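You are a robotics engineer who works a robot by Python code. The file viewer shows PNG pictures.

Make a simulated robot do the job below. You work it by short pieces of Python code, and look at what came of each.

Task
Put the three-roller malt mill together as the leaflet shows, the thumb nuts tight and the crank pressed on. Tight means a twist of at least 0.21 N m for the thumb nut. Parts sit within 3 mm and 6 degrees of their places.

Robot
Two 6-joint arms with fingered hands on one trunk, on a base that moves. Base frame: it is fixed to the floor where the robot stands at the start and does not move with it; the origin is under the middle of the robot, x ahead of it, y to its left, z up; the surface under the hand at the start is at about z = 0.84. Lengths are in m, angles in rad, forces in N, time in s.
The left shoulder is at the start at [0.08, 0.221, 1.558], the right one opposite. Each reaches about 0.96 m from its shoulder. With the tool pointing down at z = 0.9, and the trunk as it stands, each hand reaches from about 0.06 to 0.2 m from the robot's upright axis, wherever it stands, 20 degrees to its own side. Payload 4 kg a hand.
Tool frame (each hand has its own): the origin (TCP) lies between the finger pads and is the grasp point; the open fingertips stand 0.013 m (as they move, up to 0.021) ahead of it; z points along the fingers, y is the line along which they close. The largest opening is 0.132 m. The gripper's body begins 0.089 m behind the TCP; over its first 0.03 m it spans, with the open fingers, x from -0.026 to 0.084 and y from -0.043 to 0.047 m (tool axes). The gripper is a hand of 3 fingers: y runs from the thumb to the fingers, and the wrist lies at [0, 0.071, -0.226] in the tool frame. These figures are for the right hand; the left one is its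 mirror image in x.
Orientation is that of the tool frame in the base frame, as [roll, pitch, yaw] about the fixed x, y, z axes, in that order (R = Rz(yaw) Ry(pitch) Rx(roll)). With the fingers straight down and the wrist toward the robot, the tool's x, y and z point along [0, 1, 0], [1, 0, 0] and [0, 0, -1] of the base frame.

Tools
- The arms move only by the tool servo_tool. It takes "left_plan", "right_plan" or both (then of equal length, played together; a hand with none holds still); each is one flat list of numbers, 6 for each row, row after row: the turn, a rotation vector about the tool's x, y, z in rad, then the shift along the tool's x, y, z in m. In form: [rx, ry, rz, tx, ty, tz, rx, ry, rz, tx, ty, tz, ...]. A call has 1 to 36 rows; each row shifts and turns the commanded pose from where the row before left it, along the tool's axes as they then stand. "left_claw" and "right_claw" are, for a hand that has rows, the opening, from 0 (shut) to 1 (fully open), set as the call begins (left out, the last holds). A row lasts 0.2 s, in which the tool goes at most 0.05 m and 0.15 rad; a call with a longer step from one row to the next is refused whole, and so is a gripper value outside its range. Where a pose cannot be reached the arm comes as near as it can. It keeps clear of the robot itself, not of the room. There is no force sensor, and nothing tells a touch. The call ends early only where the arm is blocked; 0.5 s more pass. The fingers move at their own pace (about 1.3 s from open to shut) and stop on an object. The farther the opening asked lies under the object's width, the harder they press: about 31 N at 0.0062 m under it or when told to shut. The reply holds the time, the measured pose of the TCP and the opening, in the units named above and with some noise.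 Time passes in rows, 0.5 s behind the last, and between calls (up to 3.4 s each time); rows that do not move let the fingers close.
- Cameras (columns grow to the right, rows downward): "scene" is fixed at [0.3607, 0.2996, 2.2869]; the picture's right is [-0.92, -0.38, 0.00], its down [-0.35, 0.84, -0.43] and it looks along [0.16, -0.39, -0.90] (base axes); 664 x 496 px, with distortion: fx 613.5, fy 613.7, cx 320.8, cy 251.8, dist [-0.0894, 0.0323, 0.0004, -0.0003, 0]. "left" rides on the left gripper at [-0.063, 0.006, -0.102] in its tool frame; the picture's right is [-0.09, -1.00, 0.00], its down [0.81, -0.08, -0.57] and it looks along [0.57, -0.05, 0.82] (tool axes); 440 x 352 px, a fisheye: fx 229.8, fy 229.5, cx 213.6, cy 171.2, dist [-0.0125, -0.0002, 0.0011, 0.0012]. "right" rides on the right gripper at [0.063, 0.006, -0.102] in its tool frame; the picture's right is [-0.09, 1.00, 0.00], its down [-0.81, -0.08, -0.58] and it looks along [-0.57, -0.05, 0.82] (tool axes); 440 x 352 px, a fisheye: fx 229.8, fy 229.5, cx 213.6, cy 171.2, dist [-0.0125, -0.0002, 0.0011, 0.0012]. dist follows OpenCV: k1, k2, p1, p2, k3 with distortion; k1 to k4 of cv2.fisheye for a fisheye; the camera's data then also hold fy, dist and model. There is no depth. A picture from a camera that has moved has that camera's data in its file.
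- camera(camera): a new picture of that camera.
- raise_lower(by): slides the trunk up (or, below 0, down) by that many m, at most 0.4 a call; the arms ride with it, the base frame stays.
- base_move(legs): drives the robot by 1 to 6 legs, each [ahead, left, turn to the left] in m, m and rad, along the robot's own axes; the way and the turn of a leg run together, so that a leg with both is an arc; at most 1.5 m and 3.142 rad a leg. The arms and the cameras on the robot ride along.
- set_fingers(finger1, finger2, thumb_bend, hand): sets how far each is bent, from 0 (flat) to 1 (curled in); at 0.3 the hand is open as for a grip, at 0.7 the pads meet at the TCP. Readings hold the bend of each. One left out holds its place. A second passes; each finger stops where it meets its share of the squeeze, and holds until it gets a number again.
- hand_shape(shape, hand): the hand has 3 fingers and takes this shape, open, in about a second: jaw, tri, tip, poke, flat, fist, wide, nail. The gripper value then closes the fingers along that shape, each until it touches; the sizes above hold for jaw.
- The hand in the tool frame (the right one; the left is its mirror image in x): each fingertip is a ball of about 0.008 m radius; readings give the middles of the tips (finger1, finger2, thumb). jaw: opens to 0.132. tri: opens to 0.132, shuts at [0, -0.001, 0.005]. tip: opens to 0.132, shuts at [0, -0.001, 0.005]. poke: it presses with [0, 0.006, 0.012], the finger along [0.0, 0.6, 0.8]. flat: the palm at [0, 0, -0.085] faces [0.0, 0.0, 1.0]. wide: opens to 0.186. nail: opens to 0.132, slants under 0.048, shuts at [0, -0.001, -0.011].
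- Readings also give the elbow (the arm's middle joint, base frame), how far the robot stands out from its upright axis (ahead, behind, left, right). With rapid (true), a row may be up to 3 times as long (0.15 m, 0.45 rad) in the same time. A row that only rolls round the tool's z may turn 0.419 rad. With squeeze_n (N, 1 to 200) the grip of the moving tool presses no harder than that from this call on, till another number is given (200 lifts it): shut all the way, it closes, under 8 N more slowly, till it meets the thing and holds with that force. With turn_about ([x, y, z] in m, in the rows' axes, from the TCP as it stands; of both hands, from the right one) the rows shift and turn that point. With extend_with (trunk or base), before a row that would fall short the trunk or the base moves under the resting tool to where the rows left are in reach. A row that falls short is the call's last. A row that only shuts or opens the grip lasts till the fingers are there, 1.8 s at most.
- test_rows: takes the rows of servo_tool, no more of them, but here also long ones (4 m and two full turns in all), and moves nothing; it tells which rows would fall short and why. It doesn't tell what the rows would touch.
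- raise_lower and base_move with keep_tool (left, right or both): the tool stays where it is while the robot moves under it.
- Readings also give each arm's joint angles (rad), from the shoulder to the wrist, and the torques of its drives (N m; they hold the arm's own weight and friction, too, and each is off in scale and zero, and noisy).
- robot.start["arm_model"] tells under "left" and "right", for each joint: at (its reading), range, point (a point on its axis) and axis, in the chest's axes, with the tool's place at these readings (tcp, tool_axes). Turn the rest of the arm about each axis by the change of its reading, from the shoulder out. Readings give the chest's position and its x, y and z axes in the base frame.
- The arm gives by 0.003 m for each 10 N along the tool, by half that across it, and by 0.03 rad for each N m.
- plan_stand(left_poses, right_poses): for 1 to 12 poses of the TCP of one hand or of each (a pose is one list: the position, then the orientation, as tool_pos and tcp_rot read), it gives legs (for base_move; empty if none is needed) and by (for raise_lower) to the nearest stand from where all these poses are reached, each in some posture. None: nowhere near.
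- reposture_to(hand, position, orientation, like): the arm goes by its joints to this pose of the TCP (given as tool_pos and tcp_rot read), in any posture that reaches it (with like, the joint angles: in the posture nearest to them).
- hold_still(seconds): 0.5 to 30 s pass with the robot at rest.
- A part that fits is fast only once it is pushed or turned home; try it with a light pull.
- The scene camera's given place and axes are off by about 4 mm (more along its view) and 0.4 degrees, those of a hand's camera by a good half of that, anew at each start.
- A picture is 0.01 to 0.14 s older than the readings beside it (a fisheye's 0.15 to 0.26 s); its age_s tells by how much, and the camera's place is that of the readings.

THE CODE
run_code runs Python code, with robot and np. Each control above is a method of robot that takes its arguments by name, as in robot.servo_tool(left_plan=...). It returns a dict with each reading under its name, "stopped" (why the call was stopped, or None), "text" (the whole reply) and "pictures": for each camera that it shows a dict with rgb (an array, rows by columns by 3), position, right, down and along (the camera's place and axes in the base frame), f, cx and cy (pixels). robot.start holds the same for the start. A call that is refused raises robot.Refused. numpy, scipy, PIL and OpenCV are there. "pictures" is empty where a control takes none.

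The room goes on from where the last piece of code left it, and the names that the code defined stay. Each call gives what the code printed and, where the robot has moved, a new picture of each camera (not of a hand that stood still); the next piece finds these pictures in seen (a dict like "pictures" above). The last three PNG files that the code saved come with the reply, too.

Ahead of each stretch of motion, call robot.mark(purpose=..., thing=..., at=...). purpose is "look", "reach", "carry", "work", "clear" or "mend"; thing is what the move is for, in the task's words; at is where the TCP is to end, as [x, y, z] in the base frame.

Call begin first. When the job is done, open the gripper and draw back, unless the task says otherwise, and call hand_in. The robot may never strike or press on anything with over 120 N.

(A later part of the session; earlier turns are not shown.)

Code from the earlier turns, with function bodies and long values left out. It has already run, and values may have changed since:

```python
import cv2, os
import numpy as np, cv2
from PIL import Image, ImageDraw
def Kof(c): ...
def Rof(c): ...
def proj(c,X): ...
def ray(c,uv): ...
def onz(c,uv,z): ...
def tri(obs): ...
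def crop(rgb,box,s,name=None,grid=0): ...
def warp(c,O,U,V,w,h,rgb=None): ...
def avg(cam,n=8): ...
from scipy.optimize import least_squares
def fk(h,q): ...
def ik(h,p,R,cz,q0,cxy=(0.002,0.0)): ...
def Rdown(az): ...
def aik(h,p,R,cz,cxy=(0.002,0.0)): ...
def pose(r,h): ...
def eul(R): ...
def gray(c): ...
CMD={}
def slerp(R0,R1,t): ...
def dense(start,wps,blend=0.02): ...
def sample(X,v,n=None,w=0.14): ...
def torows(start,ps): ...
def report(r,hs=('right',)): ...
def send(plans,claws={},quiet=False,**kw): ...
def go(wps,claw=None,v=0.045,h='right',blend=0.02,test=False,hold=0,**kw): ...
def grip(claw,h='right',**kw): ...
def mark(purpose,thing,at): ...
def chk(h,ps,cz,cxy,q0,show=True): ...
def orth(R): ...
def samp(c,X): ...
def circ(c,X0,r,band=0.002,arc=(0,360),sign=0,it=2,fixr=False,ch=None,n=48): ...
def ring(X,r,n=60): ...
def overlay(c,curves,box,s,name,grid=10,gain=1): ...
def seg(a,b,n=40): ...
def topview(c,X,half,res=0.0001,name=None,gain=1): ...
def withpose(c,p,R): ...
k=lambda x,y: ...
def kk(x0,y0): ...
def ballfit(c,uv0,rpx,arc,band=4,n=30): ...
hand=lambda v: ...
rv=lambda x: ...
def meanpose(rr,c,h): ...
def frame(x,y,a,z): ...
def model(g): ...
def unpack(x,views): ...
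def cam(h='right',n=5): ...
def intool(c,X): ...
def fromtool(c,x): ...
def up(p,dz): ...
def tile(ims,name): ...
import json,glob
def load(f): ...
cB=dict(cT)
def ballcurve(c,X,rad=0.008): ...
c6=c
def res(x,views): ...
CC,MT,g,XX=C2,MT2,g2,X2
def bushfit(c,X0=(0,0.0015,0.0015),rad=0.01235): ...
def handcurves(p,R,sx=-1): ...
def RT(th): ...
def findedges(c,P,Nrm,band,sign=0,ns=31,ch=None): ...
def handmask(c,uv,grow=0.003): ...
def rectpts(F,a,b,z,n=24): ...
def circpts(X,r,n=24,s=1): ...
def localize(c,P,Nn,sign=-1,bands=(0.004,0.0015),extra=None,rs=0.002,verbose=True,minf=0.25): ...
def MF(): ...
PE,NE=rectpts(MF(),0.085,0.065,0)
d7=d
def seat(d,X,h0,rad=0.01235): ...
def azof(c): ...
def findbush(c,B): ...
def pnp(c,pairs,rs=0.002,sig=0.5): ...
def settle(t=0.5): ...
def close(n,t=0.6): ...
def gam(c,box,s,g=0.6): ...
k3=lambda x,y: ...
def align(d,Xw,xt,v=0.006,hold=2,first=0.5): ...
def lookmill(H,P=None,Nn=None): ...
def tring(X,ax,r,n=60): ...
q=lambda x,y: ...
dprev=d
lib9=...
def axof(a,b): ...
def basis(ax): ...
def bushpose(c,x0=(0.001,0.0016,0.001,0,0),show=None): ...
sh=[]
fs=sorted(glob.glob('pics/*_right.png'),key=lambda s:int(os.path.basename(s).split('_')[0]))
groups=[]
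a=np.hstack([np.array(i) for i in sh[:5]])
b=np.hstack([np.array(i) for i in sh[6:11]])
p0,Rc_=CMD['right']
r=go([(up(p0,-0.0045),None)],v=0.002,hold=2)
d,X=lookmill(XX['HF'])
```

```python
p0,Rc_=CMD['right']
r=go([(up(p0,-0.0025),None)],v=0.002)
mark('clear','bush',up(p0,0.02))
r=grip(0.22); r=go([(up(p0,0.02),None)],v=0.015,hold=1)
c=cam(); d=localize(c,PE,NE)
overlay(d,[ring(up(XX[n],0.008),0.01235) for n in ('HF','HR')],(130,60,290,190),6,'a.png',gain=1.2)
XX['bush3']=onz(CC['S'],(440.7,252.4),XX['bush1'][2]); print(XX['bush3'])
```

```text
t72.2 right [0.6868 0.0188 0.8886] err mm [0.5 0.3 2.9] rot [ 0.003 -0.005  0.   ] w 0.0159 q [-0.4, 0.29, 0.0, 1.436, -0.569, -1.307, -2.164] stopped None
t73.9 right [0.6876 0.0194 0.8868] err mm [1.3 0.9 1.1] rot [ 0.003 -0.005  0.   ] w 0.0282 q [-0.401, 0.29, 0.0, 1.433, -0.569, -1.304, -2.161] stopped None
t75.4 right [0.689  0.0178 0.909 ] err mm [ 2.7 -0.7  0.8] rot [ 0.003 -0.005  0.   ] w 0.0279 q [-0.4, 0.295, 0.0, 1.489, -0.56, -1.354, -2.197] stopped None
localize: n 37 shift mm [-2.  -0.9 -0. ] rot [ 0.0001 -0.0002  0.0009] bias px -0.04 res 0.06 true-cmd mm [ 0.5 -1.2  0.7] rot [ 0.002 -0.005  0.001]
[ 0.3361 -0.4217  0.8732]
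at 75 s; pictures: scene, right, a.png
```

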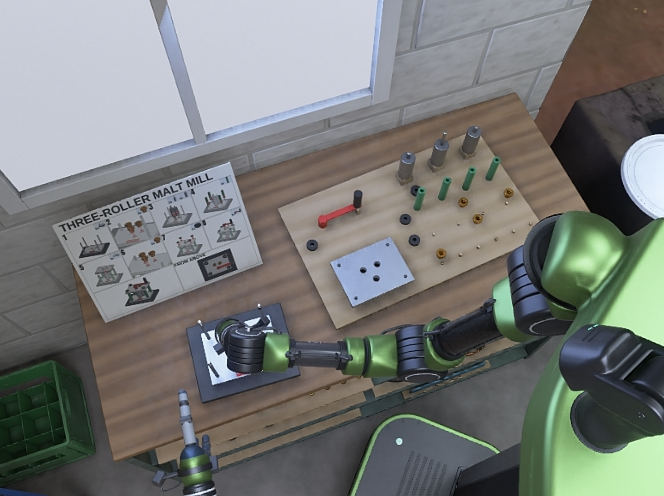

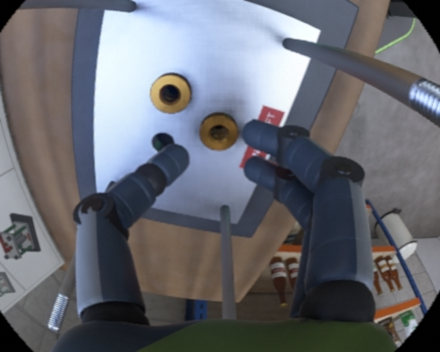

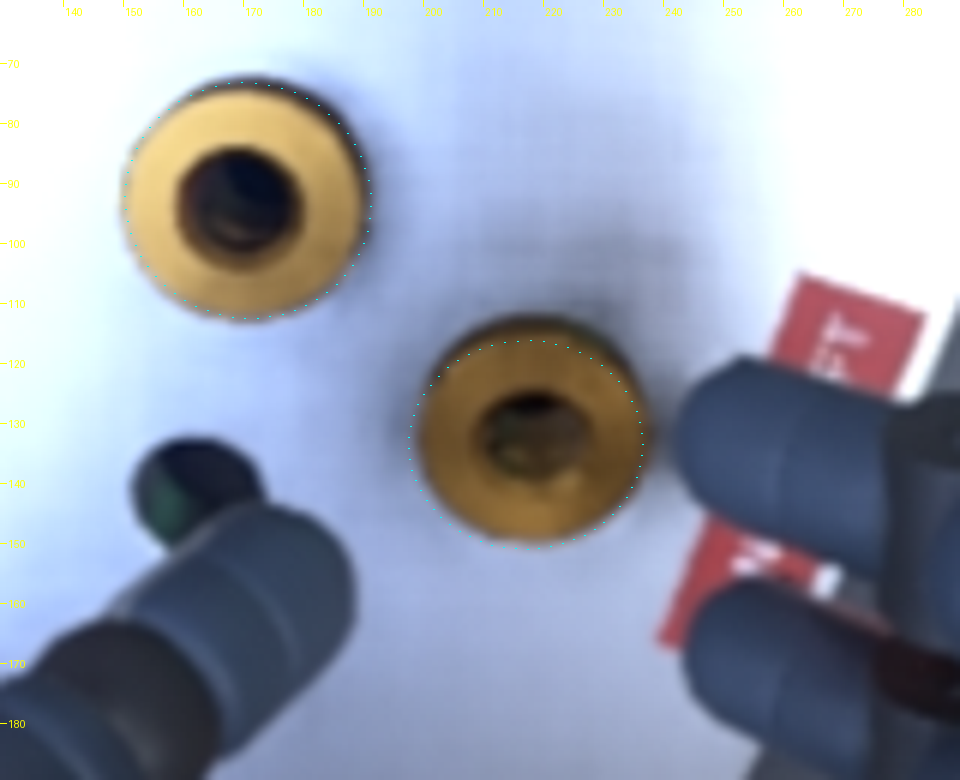

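```python
pegs={n:onz(CC['S'],uv,0.863) for n,uv in dict(p3=(441.5,262.7),pA=(482.5,212.7),pC=(506,202.3),p1=(433.3,233.5),p2=(457.8,223.5),p4=(459.7,254.3),p5=(477.8,246.3)).items()}
print(pegs); print(tri([(CC['S'],(433.3,233.5)),(CC['R2'],k(835,93))]), tri([(CC['S'],(482.5,212.7)),(CC['R0'],(278.5,56))]))
for n,pn in (('bush3','p3'),('bushA','pA'),('bushC','pC')):
    v=pegs[pn]-XX[n]; print(n,np.hypot(v[0],v[1]),np.degrees(np.arctan2(v[1],v[0])))
B=XX['bush3']; Rg=Rdown(70); pg=np.r_[(B-Rg@[0.0002,0.002,0])[:2],0.8755]; p0=CMD['right'][0]
W=[(np.r_[p0[:2],1.035],None),(np.array([0.56,-0.2,1.03]),Rdown(120)),(up(pg,0.09),Rg),(up(pg,0.025),Rg)]
go(W,test=True,blend=0.03)
_=chk('right',sample(dense(CMD['right'],W,0.03),.045)[::2],1.4477,(0.0977,0.0859),r['right_joint angles'])
```

```text
{'p3': array([ 0.3253, -0.4   ,  0.863 ]), 'pA': array([ 0.2674, -0.5804,  0.863 ]), 'pC': array([ 0.217 , -0.6354,  0.863 ]), 'p1': array([ 0.3702, -0.4717,  0.863 ]), 'p2': array([ 0.3193, -0.5242,  0.863 ]), 'p4': array([ 0.2889, -0.4403,  0.863 ]), 'p5': array([ 0.2518, -0.4799,  0.863 ])}
(array([ 0.3704, -0.4725,  0.8614]), [array([-0.1, -0. ]), array([-0.1, -0.1])]) (array([ 0.2677, -0.5816,  0.8616]), [array([-0.1, -0.2]), array([-0.6, -0.4])])
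bush3 0.02421770257351887 116.52127218982137
bushA 0.02816437533631009 -111.56115539733536
bushC 0.02764323392676967 98.38763568954501
19 every row is in reach
right fingertips at the last pose, as now bent (base frame): [[0.333, -0.398, 0.894], [0.356, -0.406, 0.894], [0.329, -0.446, 0.895]]
[0.686 0.018 0.926] [-0.39  0.3   0.    1.52 -0.55 -1.4  -2.22] e0.0000 elb z 1.10 tips [0.614 0.062 0.913] [ 0.758 -0.025  0.913]
[0.686 0.018 1.004] [-0.39  0.35  0.    1.68 -0.54 -1.58 -2.33] e0.0000 elb z 1.11 tips [0.614 0.062 0.991] [ 0.758 -0.025  0.991]
[ 0.653 -0.04   1.034] [-0.31  0.28  0.    1.88 -0.57 -1.71 -2.36] e0.0000 elb z 1.10 tips [0.587 0.013 1.021] [ 0.718 -0.092  1.021]
[ 0.609 -0.115  1.032] [-0.18  0.16  0.    2.05 -0.59 -1.76 -2.36] e0.0000 elb z 1.08 tips [ 0.554 -0.052  1.019] [ 0.665 -0.178  1.019]
[ 0.565 -0.19   1.03 ] [-0.01  0.06  0.    2.17 -0.6  -1.78 -2.37] e0.0000 elb z 1.08 tips [ 0.522 -0.118  1.017] [ 0.609 -0.261  1.017]
[ 0.507 -0.252  1.015] [ 0.17 -0.06  0.    2.25 -0.62 -1.78 -2.32] e0.0000 elb z 1.07 tips [ 0.481 -0.173  1.002] [ 0.534 -0.332  1.002]
[ 0.447 -0.312  0.998] [ 0.39 -0.16  0.    2.29 -0.62 -1.73 -2.28] e0.0000 elb z 1.07 tips [ 0.44  -0.229  0.985] [ 0.454 -0.396  0.985]
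[ 0.387 -0.372  0.98 ] [ 0.65 -0.2   0.    2.27 -0.6  -1.67 -2.26] e0.0000 elb z 1.07 tips [ 0.399 -0.289  0.967] [ 0.375 -0.455  0.967]
[ 0.336 -0.423  0.944] [ 0.88 -0.21  0.    2.17 -0.59 -1.56 -2.22] e0.0000 elb z 1.07 tips [ 0.365 -0.344  0.931] [ 0.308 -0.502  0.931]
[ 0.336 -0.424  0.9  ] [ 0.88 -0.23  0.    2.06 -0.59 -1.45 -2.15] e0.0000 elb z 1.07 tips [ 0.364 -0.345  0.888] [ 0.307 -0.503  0.888]
at 75 s; pictures: scene
```

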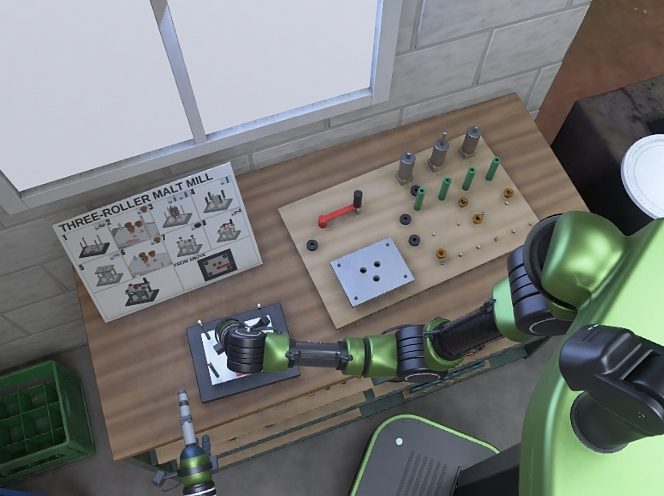

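```python
Rg=Rdown(55); pg=np.r_[(B-Rg@[0.0002,0.002,0])[:2],0.8755]
W=[(np.r_[p0[:2],1.04],None),(np.array([0.56,-0.2,1.025]),Rdown(112)),(up(pg,0.08),Rg),(up(pg,0.02),Rg)]
mark('reach','bush',pg)
r=go(W,claw=0.30,hold=2,blend=0.03)
c=cam(); X,ro,e=findbush(c,B); print(X,ro,e,'tool',c['tp'][0],intool(c,X))
overlay(c,[ring(X,ro)]+[XX[n] for n in ('nut2','nut3','nut4','pBR','cBR','pFR','cFR','hF','s1','s2','r1','knob','bushA','bushB')],(0,0,440,300),3,'a.png',20)
```

```text
t80.1 right [ 0.3369 -0.4229  0.8956] err mm [1.8 0.5 0.1] rot [-0.    -0.001  0.   ] w 0.0376 q [0.852, -0.192, 0.0, 2.018, -0.674, -1.609, -1.918] stopped None
[ 0.3377 -0.4204  0.8732] 0.012337427718466775 0.05133420442545786 tool [ 0.3365 -0.423   0.8962] [0.0006 0.0028 0.0229]
at 80 s; pictures: scene, right, a.png
```

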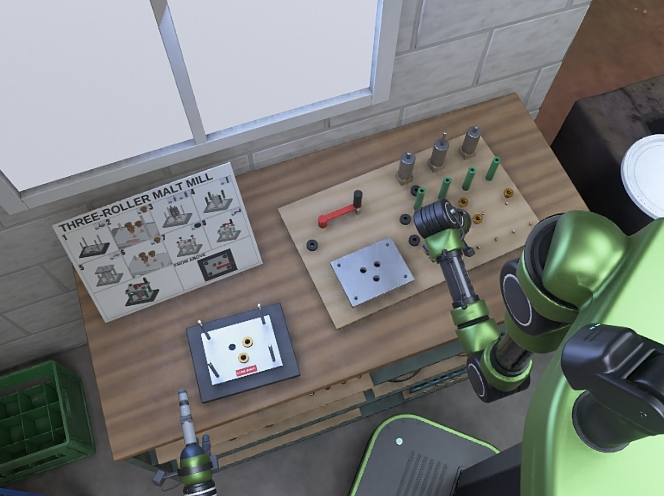

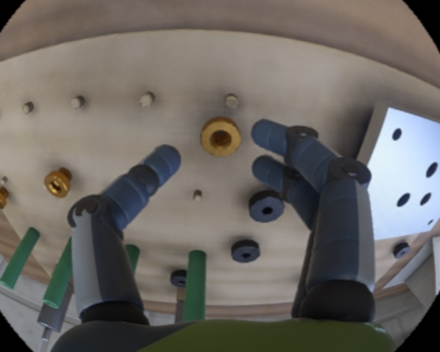

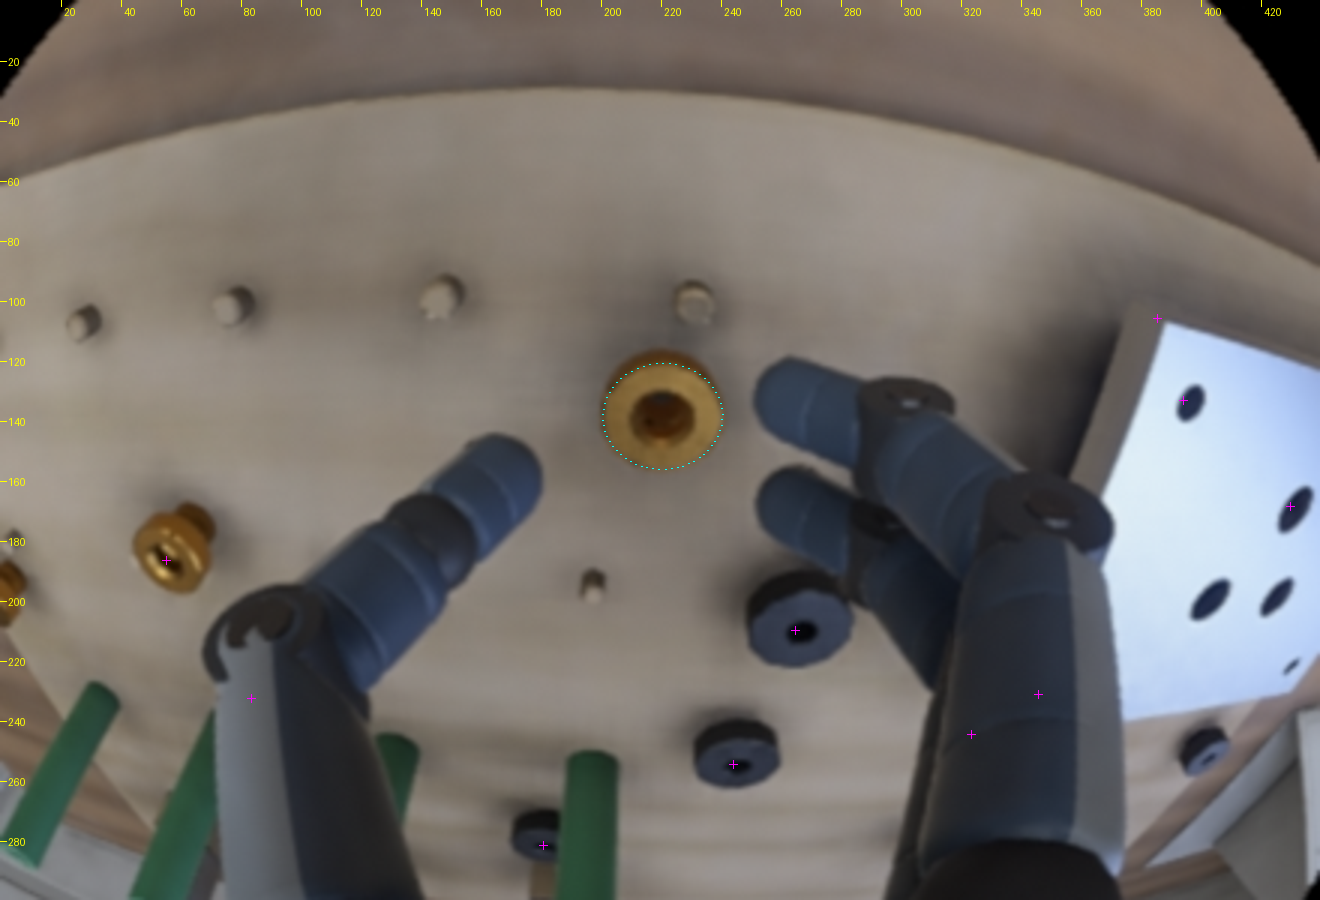

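```python
d=pnp(c,[(XX['nut2'],k3(738,766)),(XX['nut3'],k3(801,632)),(XX['nut4'],k3(547,847)),(XX['pFR'],k3(1190,403)),(XX['cFR'],k3(1165,320)),(XX['hF'],k3(1295,509)),(XX['hR'],k3(1210,600)),(XX['hL'],k3(1276,597)),(XX['bushA'],k3(169,561)),(XX['bush3'],proj(c,X))])
X,ro,e=findbush(d,B); print(X,ro,intool(d,X))
align(d,X,[0.0003,0.0015,0.0008],v=0.01,hold=1)
c=cam(); Xb,e,cT=bushfit(c); print('before closing',Xb,e); x=bushpose(c)
if abs(Xb[2]-0.001)<0.0015:
    close(7); c=cam(); Xb,e,cT=bushfit(c); print(Xb,e); x=bushpose(c)
gam(c,(170,110,270,195),8).save('a.png')
```

```text
pnp shift [-0.9 -1.3 -0.8] [-0.0004  0.0006  0.001 ] res [ 0.1  0.   0.3  0.1 -0.1 -0.   0.  -0.   0.1  0.3 -0.  -0.2 -0.1 -0.2  0.  -0.1  0.1  0.1 -0.6 -0.1] true-cmd [ 0.5 -0.8 -0.2]
[ 0.3364 -0.4214  0.8732] 0.012257585398669814 [0.001  0.0028 0.0221]
move mm [  0.2   1.5 -21.3]
t81.5 right [ 0.3363 -0.4224  0.8726] err mm [ 1.  -0.4 -1.6] rot [-0.    -0.001  0.   ] w 0.0376 q [0.846, -0.202, 0.0, 1.96, -0.674, -1.56, -1.873] stopped None
before closing [0.0002 0.0009 0.0006] 0.04867515617466237
top [ 0.0014  0.0009 -0.0017] lean deg [0.4 0.1] bottom [0.0016 0.0009 0.0168] res 0.07
w 0.0166 [[0.0119, 0.0168, 0.0053], [-0.0123, 0.0156, 0.0046], [0.0002, -0.017, 0.0042]]
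[ 0.0007  0.0017 -0.0021] 0.0588433427115198
top [ 0.0017  0.0018 -0.0038] lean deg [-0.8 -0.2] bottom [0.0015 0.0017 0.0147] res 0.05
at 84 s; pictures: scene, right, a.png
```

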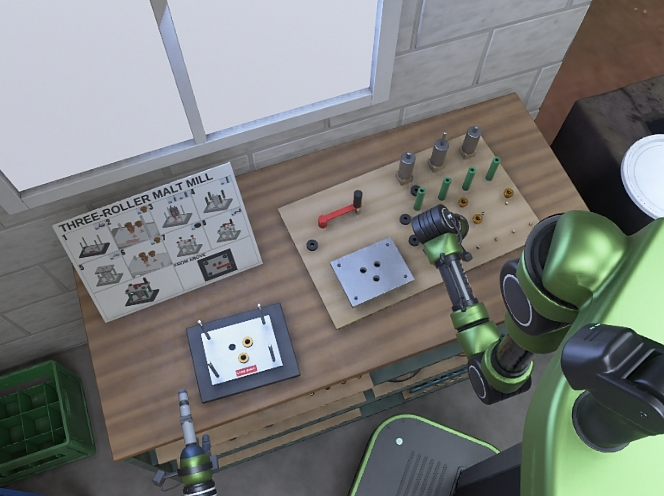

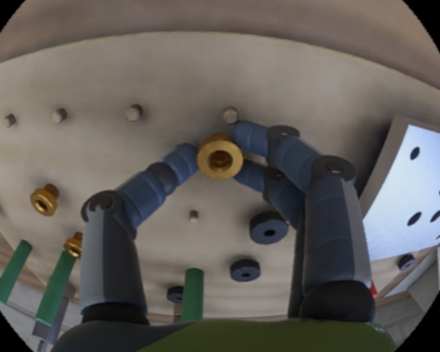

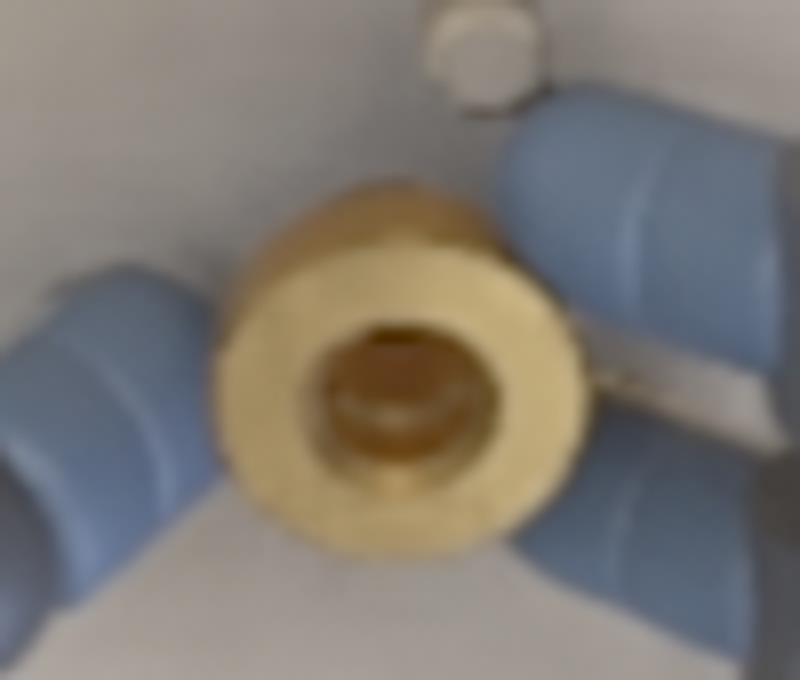

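```python
Rh=RT(-66); OFF=np.array([0.0005,-0.0015,0.0018])
ph=up(XX['HL'],0.027)-Rh@[0.0003,0.0017,0]-OFF+[0.001,-0.0015,0]
p0=CMD['right'][0]
W=[(up(p0,0.05),None),(np.array([0.53,-0.25,1.03]),Rdown(105)),(up(ph,0.145),Rh),(ph,Rh)]
mark('carry','bush',ph)
r=go(W,hold=3,blend=0.025); print(r['right_fingertips'])
d,X=lookmill(XX['HL']); x=bushpose(d,(0.001,0.0017,-0.003,0,0))
```

```text
t88.3 right [0.7242 0.0034 0.899 ] err mm [0.3 1.7 0.6] rot [ 0.003  0.002 -0.003] w 0.0155 q [-0.339, 0.368, 0.0, 1.353, -0.513, -1.239, -2.278] stopped None
[[0.0119, 0.0168, 0.0053], [-0.0123, 0.0156, 0.0047], [0.0002, -0.017, 0.0042]]
localize: n 32 shift mm [-0.8 -1.3 -0.5] rot [ 0.0002 -0.0009  0.0023] bias px 0.08 res 0.05 true-cmd mm [0.4 0.5 0.3] rot [ 0.003  0.    -0.001]
bush [-0.      0.0013 -0.0008] hole [0.0012 0.0022 0.0255]
top [ 0.0015  0.0012 -0.003 ] lean deg [-3.1  2.1] bottom [0.0006 0.0019 0.0155] res 0.09
at 88 s; pictures: scene, right, a.png
```

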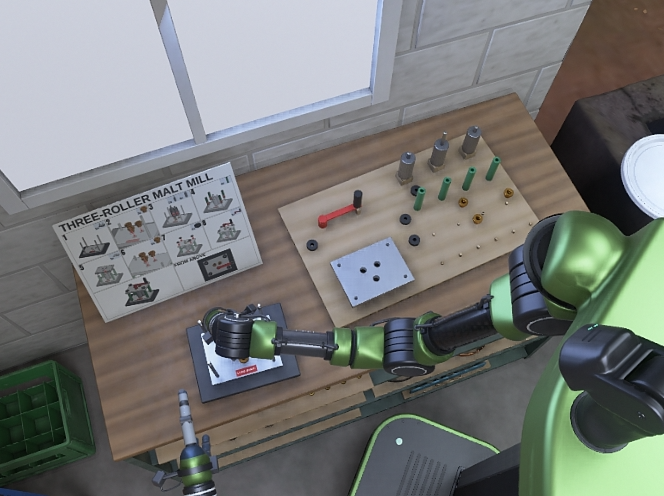

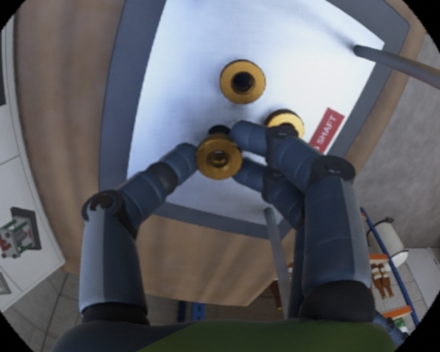

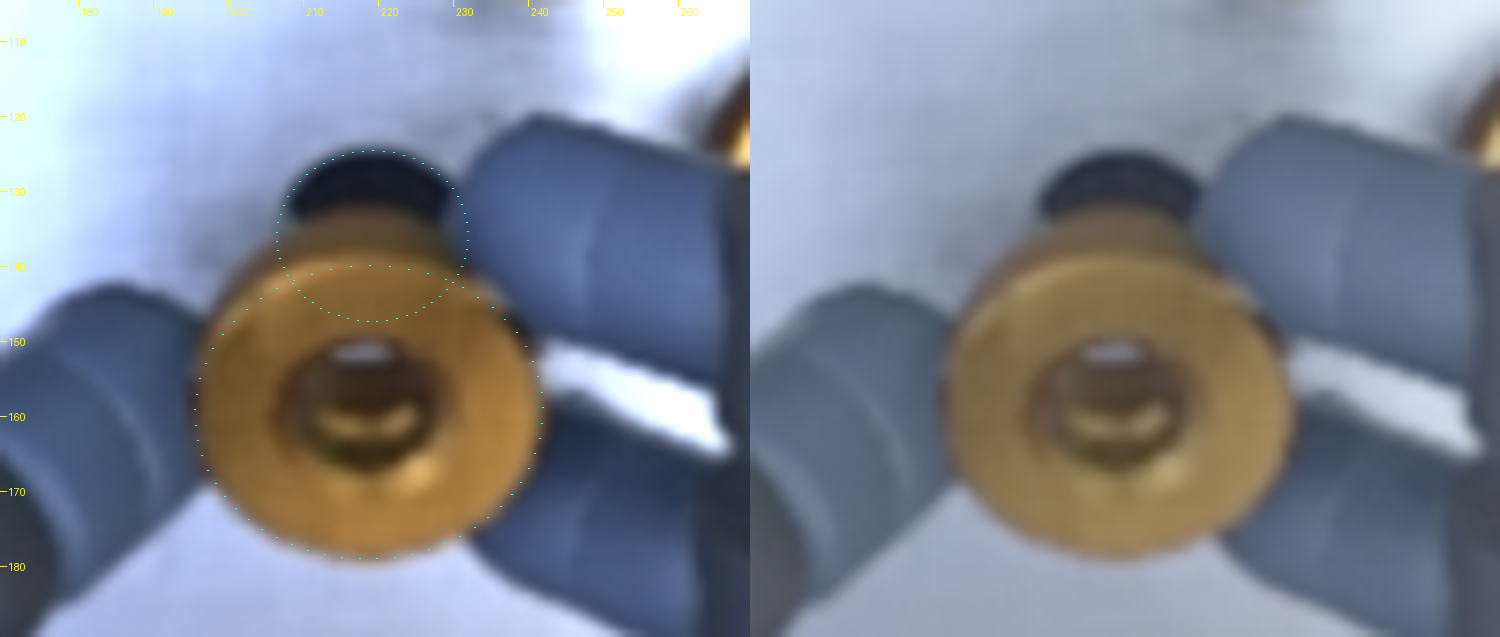

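```python
bt=np.array([-0.0001,0.0011,0])
align(d,XX['HL'],bt+[0,0,0.0187],v=0.003); d,X=lookmill(XX['HL']); x=bushpose(d,(0.001,0.0017,-0.003,0,0))
```

```text
move mm [-1.6 -0.6 -6.8]
t89.8 right [0.7226 0.0021 0.8909] err mm [ 0.3  1.  -0.7] rot [ 0.003  0.002 -0.003] w 0.0155 q [-0.337, 0.36, 0.0, 1.347, -0.515, -1.227, -2.272] stopped None
localize: n 30 shift mm [-1.3 -1.7  0.8] rot [-0.0002  0.0001  0.0009] bias px 0.02 res 0.04 true-cmd mm [-0.2 -0.5  0.8] rot [ 0.002  0.001 -0.002]
bush [ 0.0003  0.0013 -0.0012] hole [-0.0013  0.001   0.0192]
top [ 0.0016  0.0013 -0.0032] lean deg [-2.   1.7] bottom [0.001  0.0018 0.0152] res 0.09
at 90 s; pictures: scene, right, a.png
```

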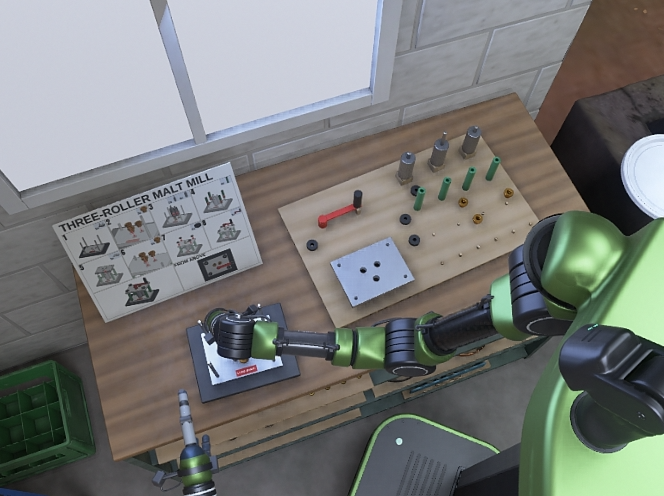

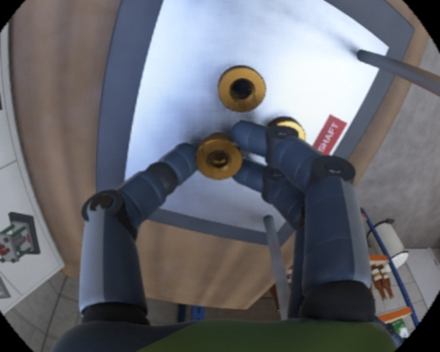

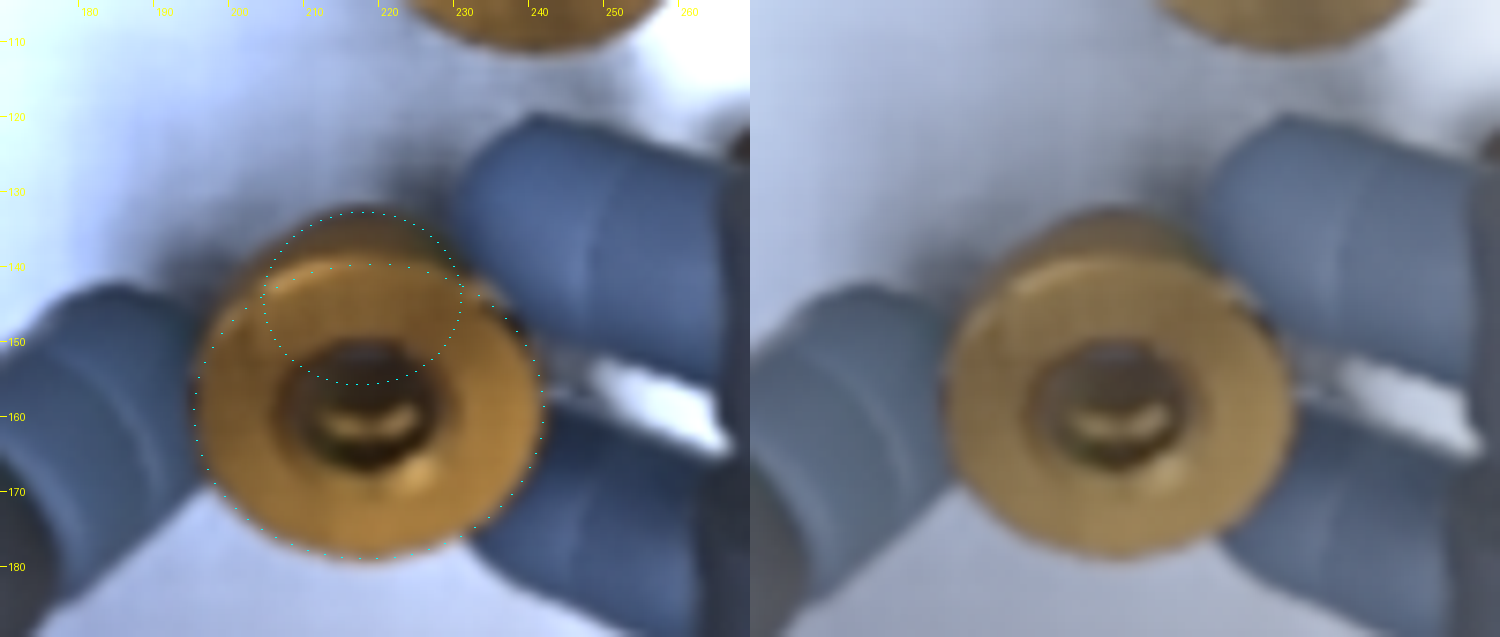

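```python
bt=np.array([0.0001,0.0010,0])
align(d,XX['HL'],bt+[0,0,0.0185],v=0.003); d,X=lookmill(XX['HL']); x=bushpose(d,(0.001,0.0017,-0.003,0,0))
h=intool(d,XX['HL'])
if np.linalg.norm(h[:2]-bt[:2])<0.00045:
    p0=CMD['right'][0]; r=go([(up(p0,0.0148-h[2]),None)],v=0.002,hold=2); print(r['right_fingertips'],r['right_joint torques']); d,X=lookmill(XX['HL']); x=bushpose(d,(0.001,0.0017,-0.003,0,0))
```

```text
move mm [ 0.6  1.2 -0.7]
t90.7 right [0.7245 0.0024 0.8909] err mm [ 1.7  0.1 -0. ] rot [ 0.005  0.001 -0.003] w 0.0155 q [-0.339, 0.363, 0.0, 1.339, -0.517, -1.223, -2.269] stopped None
localize: n 31 shift mm [-1.2 -1.5  0.3] rot [-0.0004  0.0002  0.0011] bias px 0.06 res 0.05 true-cmd mm [ 0.4 -1.1  0.5] rot [ 0.003  0.001 -0.001]
bush [ 0.0003  0.0013 -0.0012] hole [-0.0002  0.0018  0.0182]
top [ 0.0015  0.0012 -0.0031] lean deg [-1.9  1.7] bottom [0.0009 0.0018 0.0154] res 0.08
at 91 s; pictures: scene, a.png
```

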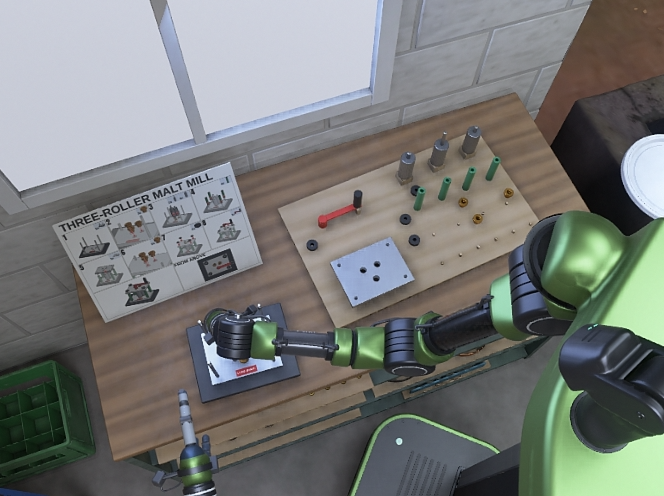

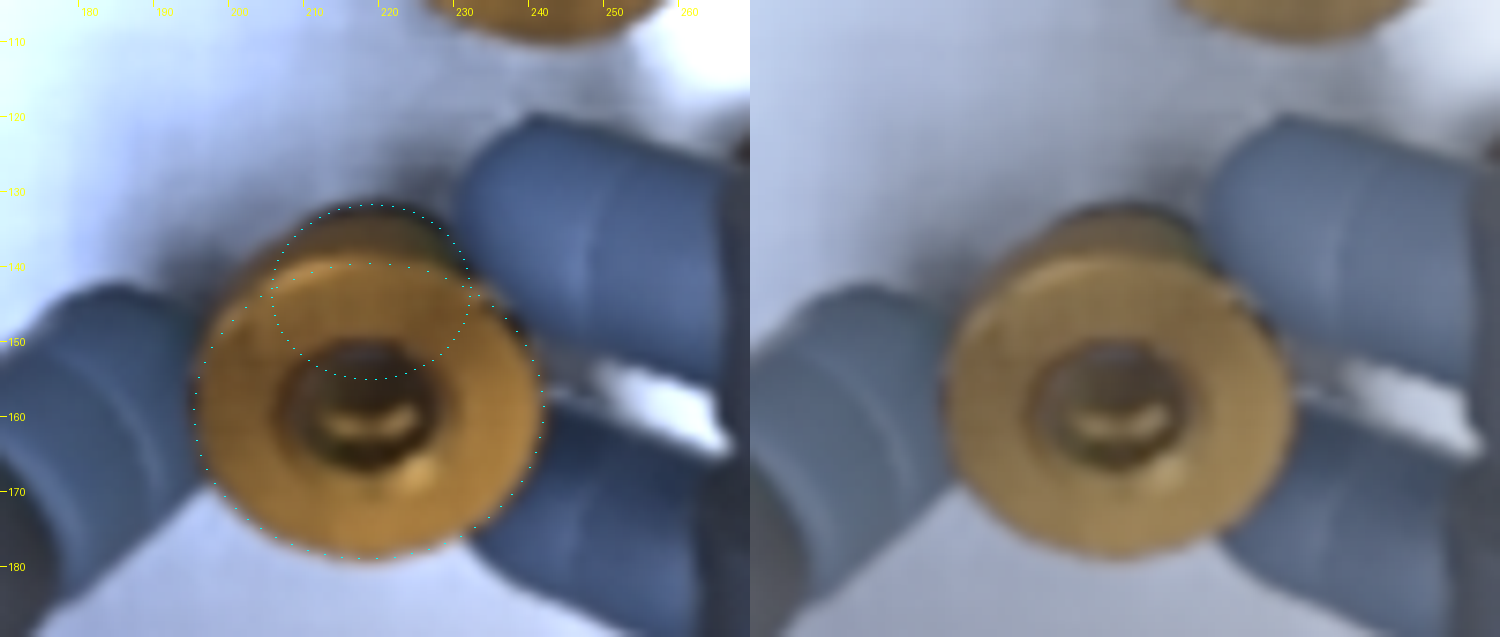

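```python
p0,Rc_=CMD['right']; p1=p0+Rc_@[-0.0001,0.0004,0]
r=go([(up(p1,-0.0005),None),(up(p1,-0.0036),None)],v=0.0015,blend=0.0,hold=2); print(r['right_fingertips'],r['right_joint torques']); d,X=lookmill(XX['HL']); x=bushpose(d,(0.001,0.0017,-0.003,0,0))
```

```text
t92.2 right [0.7243 0.003  0.8897] err mm [1.8 0.4 2.4] rot [ 0.005  0.001 -0.003] w 0.0155 q [-0.339, 0.365, 0.0, 1.328, -0.518, -1.216, -2.264] stopped None
[[0.0123, 0.0158, 0.005], [-0.0123, 0.0156, 0.0047], [-0.0009, -0.016, 0.004]] [1.03, 14.42, 0.62, 6.13, -0.34, 0.06, 0.07]
localize: n 30 shift mm [-1.4 -0.6 -0.4] rot [-0.0004  0.0003  0.001 ] bias px 0.06 res 0.04 true-cmd mm [ 1.1 -0.8  2.2] rot [ 0.004 -0.    -0.002]
bush [ 0.0002  0.0016 -0.0022] hole [0.0005 0.0019 0.0162]
top [ 0.0012  0.0016 -0.0045] lean deg [ 2.6 -0.3] bottom [0.002  0.0015 0.014 ] res 0.09
at 92 s; pictures: scene, a.png
```

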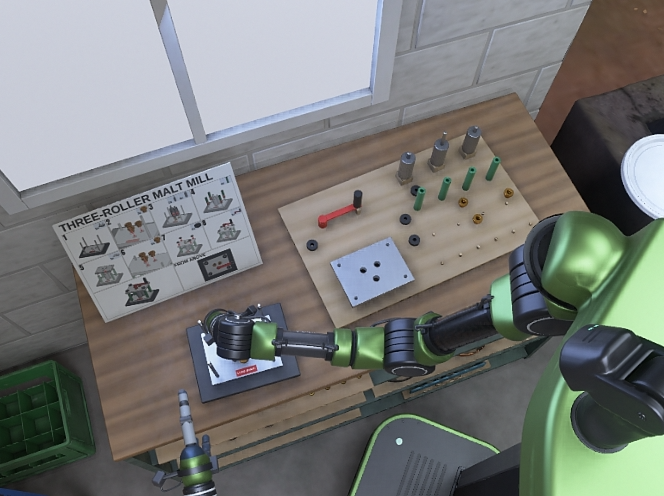

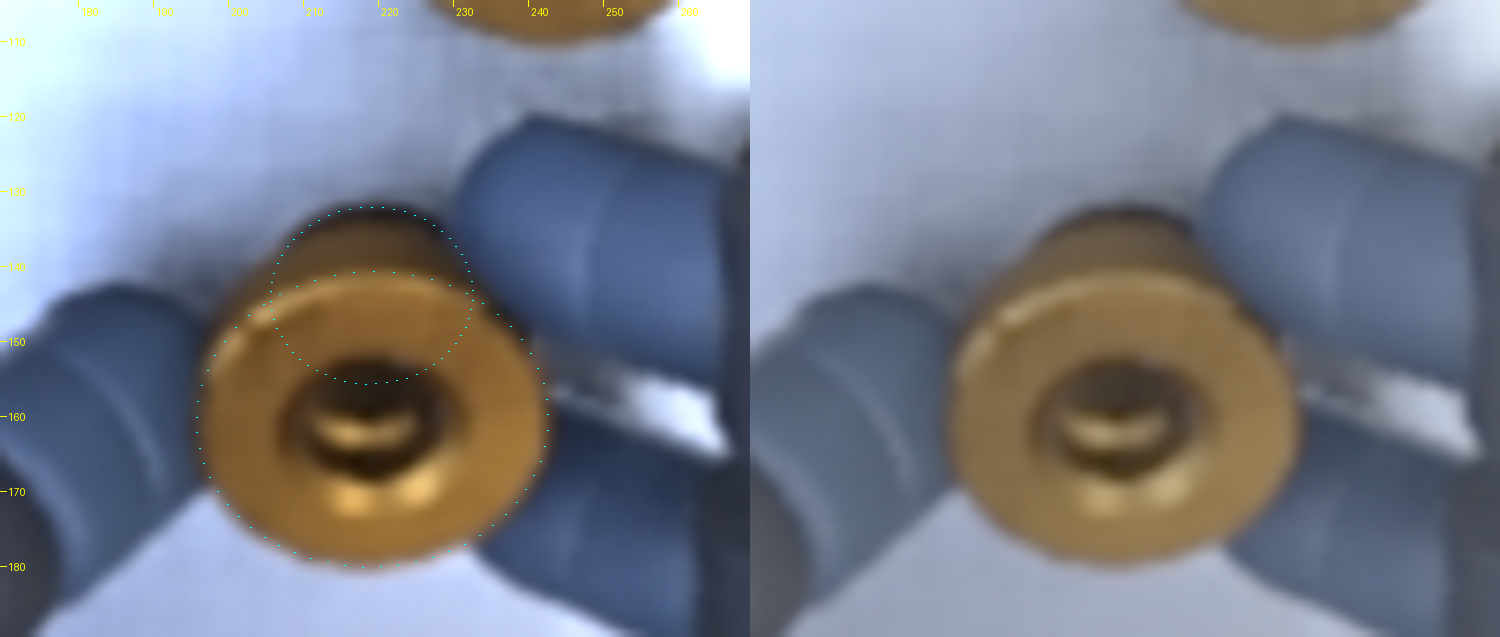

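```python
p0,Rc_=CMD['right']
mark('mend','bush',up(p0,0.004))
r=go([(up(p0,0.0035),None),(up(p0,0.0038)+Rc_@[0.0,0.0007,0],None)],v=0.003,blend=0.001,hold=2); print(r['right_fingertips'],r['right_joint torques']); d,X=lookmill(XX['HL']); x=bushpose(d,(0.001,0.0017,-0.003,0,0))
```

```text
t93.3 right [0.7229 0.0026 0.8908] err mm [ 1.  -0.3 -0.3] rot [ 0.003  0.002 -0.003] w 0.0154 q [-0.339, 0.363, 0.0, 1.339, -0.517, -1.222, -2.267] stopped None
[[0.0123, 0.0158, 0.005], [-0.0123, 0.0156, 0.0047], [-0.0007, -0.0169, 0.0047]] [0.05, 15.2, 0.53, 7.5, -0.33, 0.06, 0.11]
localize: n 31 shift mm [-0.2 -1.2 -0.2] rot [-0.0002 -0.001   0.0022] bias px 0.10 res 0.08 true-cmd mm [ 1.1 -1.6 -0.3] rot [ 0.002  0.    -0.001]
bush [ 0.0002  0.0013 -0.0014] hole [-0.0002  0.0016  0.0176]
top [ 0.0012  0.0013 -0.0033] lean deg [-0.5  1.3] bottom [0.0011 0.0017 0.0152] res 0.09
at 93 s; pictures: scene, a.png
```

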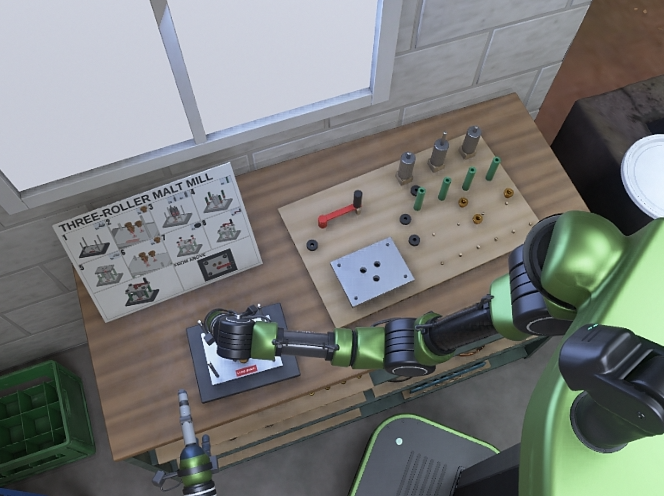

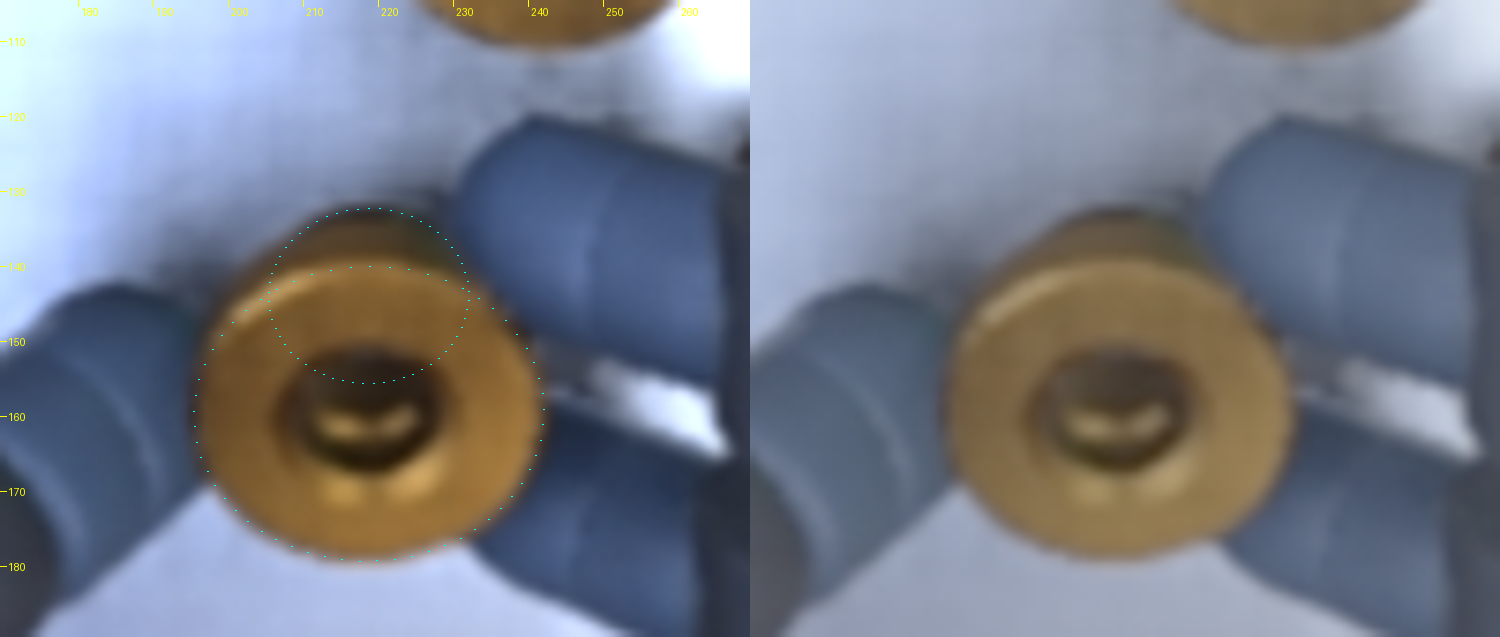

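```python
p0,Rc_=CMD['right']
r=go([(up(p0,0.0004)+Rc_@[-0.0006,0.0008,0],None)],v=0.003,hold=2); d,X=lookmill(XX['HL']); x=bushpose(d,(0.001,0.0017,-0.003,0,0))
h=intool(d,XX['HL']); bt=(x[:3]+axof(*x[3:])*0.0185)[:2]-[0.0007,0.0008]; print('off',(h[:2]-bt)*1000)
if np.linalg.norm(h[:2]-bt)<0.00045:
    mark('carry','bush',up(p0,-0.005))
    p0=CMD['right'][0]; r=go([(up(p0,-0.0045),None)],v=0.002,hold=2); print(r['right_fingertips'],r['right_joint torques']); d,X=lookmill(XX['HL']); x=bushpose(d,(0.001,0.0017,-0.003,0,0))
```

```text
t94.2 right [0.723  0.004  0.8915] err mm [ 1.5  0.2 -0. ] rot [ 0.003  0.002 -0.003] w 0.0154 q [-0.34, 0.363, 0.0, 1.34, -0.518, -1.225, -2.267] stopped None
localize: n 30 shift mm [-0.6 -1.9  0.2] rot [-0.0001 -0.0001 -0.    ] bias px 0.02 res 0.04 true-cmd mm [ 1.  -1.7  0.1] rot [ 0.002  0.001 -0.002]
bush [ 0.0001  0.0013 -0.0012] hole [0.0002 0.0007 0.0184]
top [ 0.0013  0.0013 -0.003 ] lean deg [-2.1  1.7] bottom [0.0006 0.0018 0.0155] res 0.06
off [ 0.3223 -0.321 ]
at 94 s; pictures: scene, a.png
```

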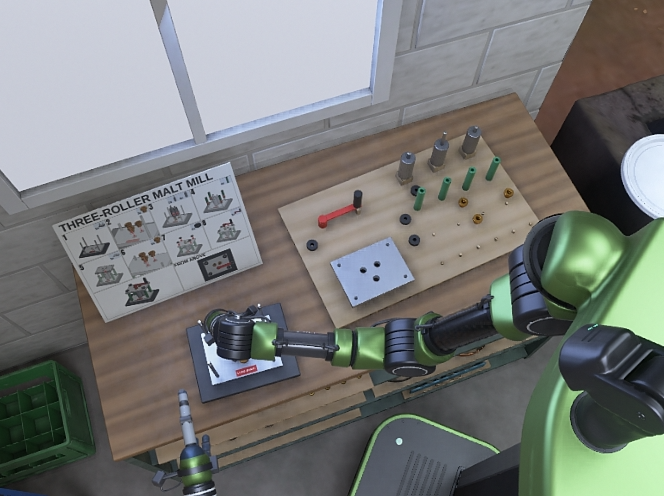

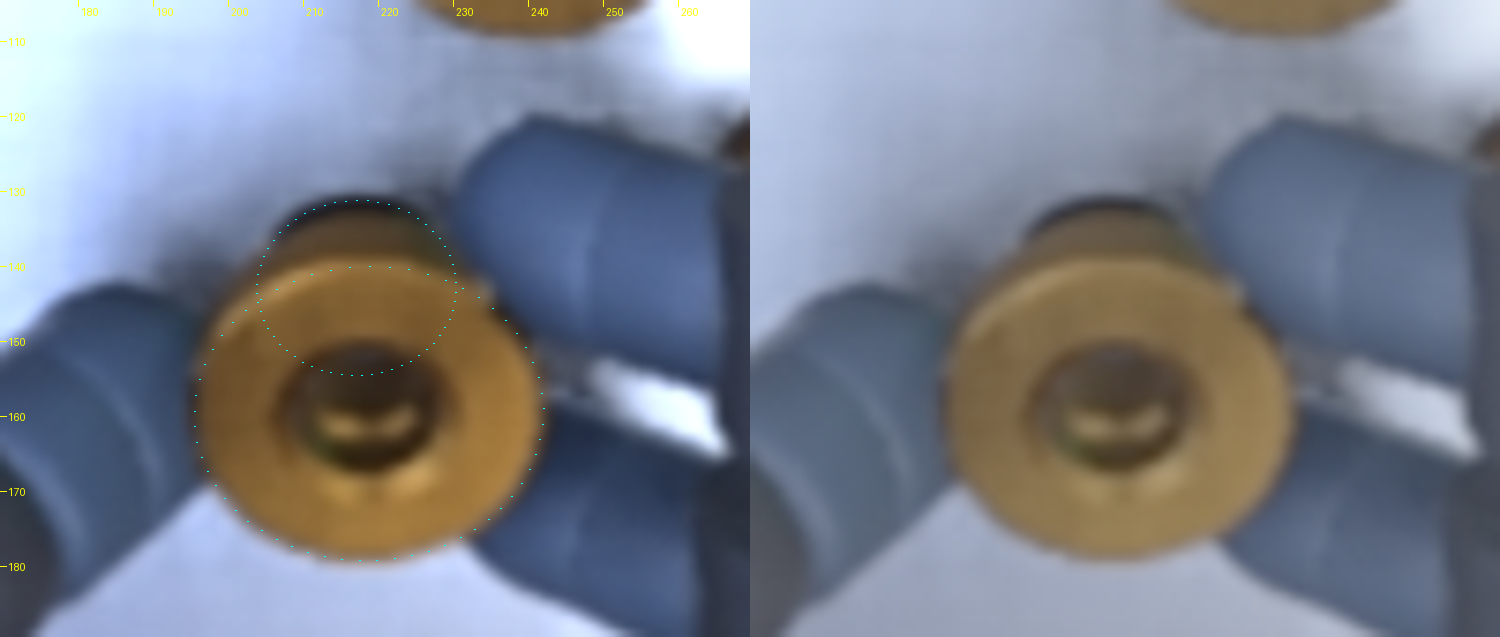

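```python
p0=CMD['right'][0]; mark('carry','bush',up(p0,-0.005))
r=go([(up(p0,-0.0048),None)],v=0.002,hold=2); print(r['right_fingertips'],r['right_joint torques']); d,X=lookmill(XX['HL']); x=bushpose(d,(0.001,0.0017,-0.003,0,0))
```

```text
t95.7 right [0.7247 0.004  0.8894] err mm [3.2 0.2 2.7] rot [ 0.004 -0.    -0.003] w 0.0145 q [-0.34, 0.363, 0.0, 1.332, -0.52, -1.216, -2.262] stopped None
[[0.012, 0.0167, 0.0052], [-0.0122, 0.0127, 0.005], [-0.0003, -0.0165, 0.0036]] [-0.52, 12.96, 0.5, 5.72, -0.13, -0.25, 0.02]
localize: n 29 shift mm [-1.3 -1.6 -0.9] rot [-0.0005  0.0003  0.002 ] bias px 0.07 res 0.06 true-cmd mm [ 1.1 -1.3  1.8] rot [ 0.002 -0.001 -0.001]
bush [-0.0009  0.0018 -0.0016] hole [0.0007 0.0007 0.0153]
top [ 0.0038  0.0014 -0.006 ] lean deg [-13.8   8.3] bottom [-0.0005  0.004   0.0118] res 0.06
at 96 s; pictures: scene, right, a.png
```

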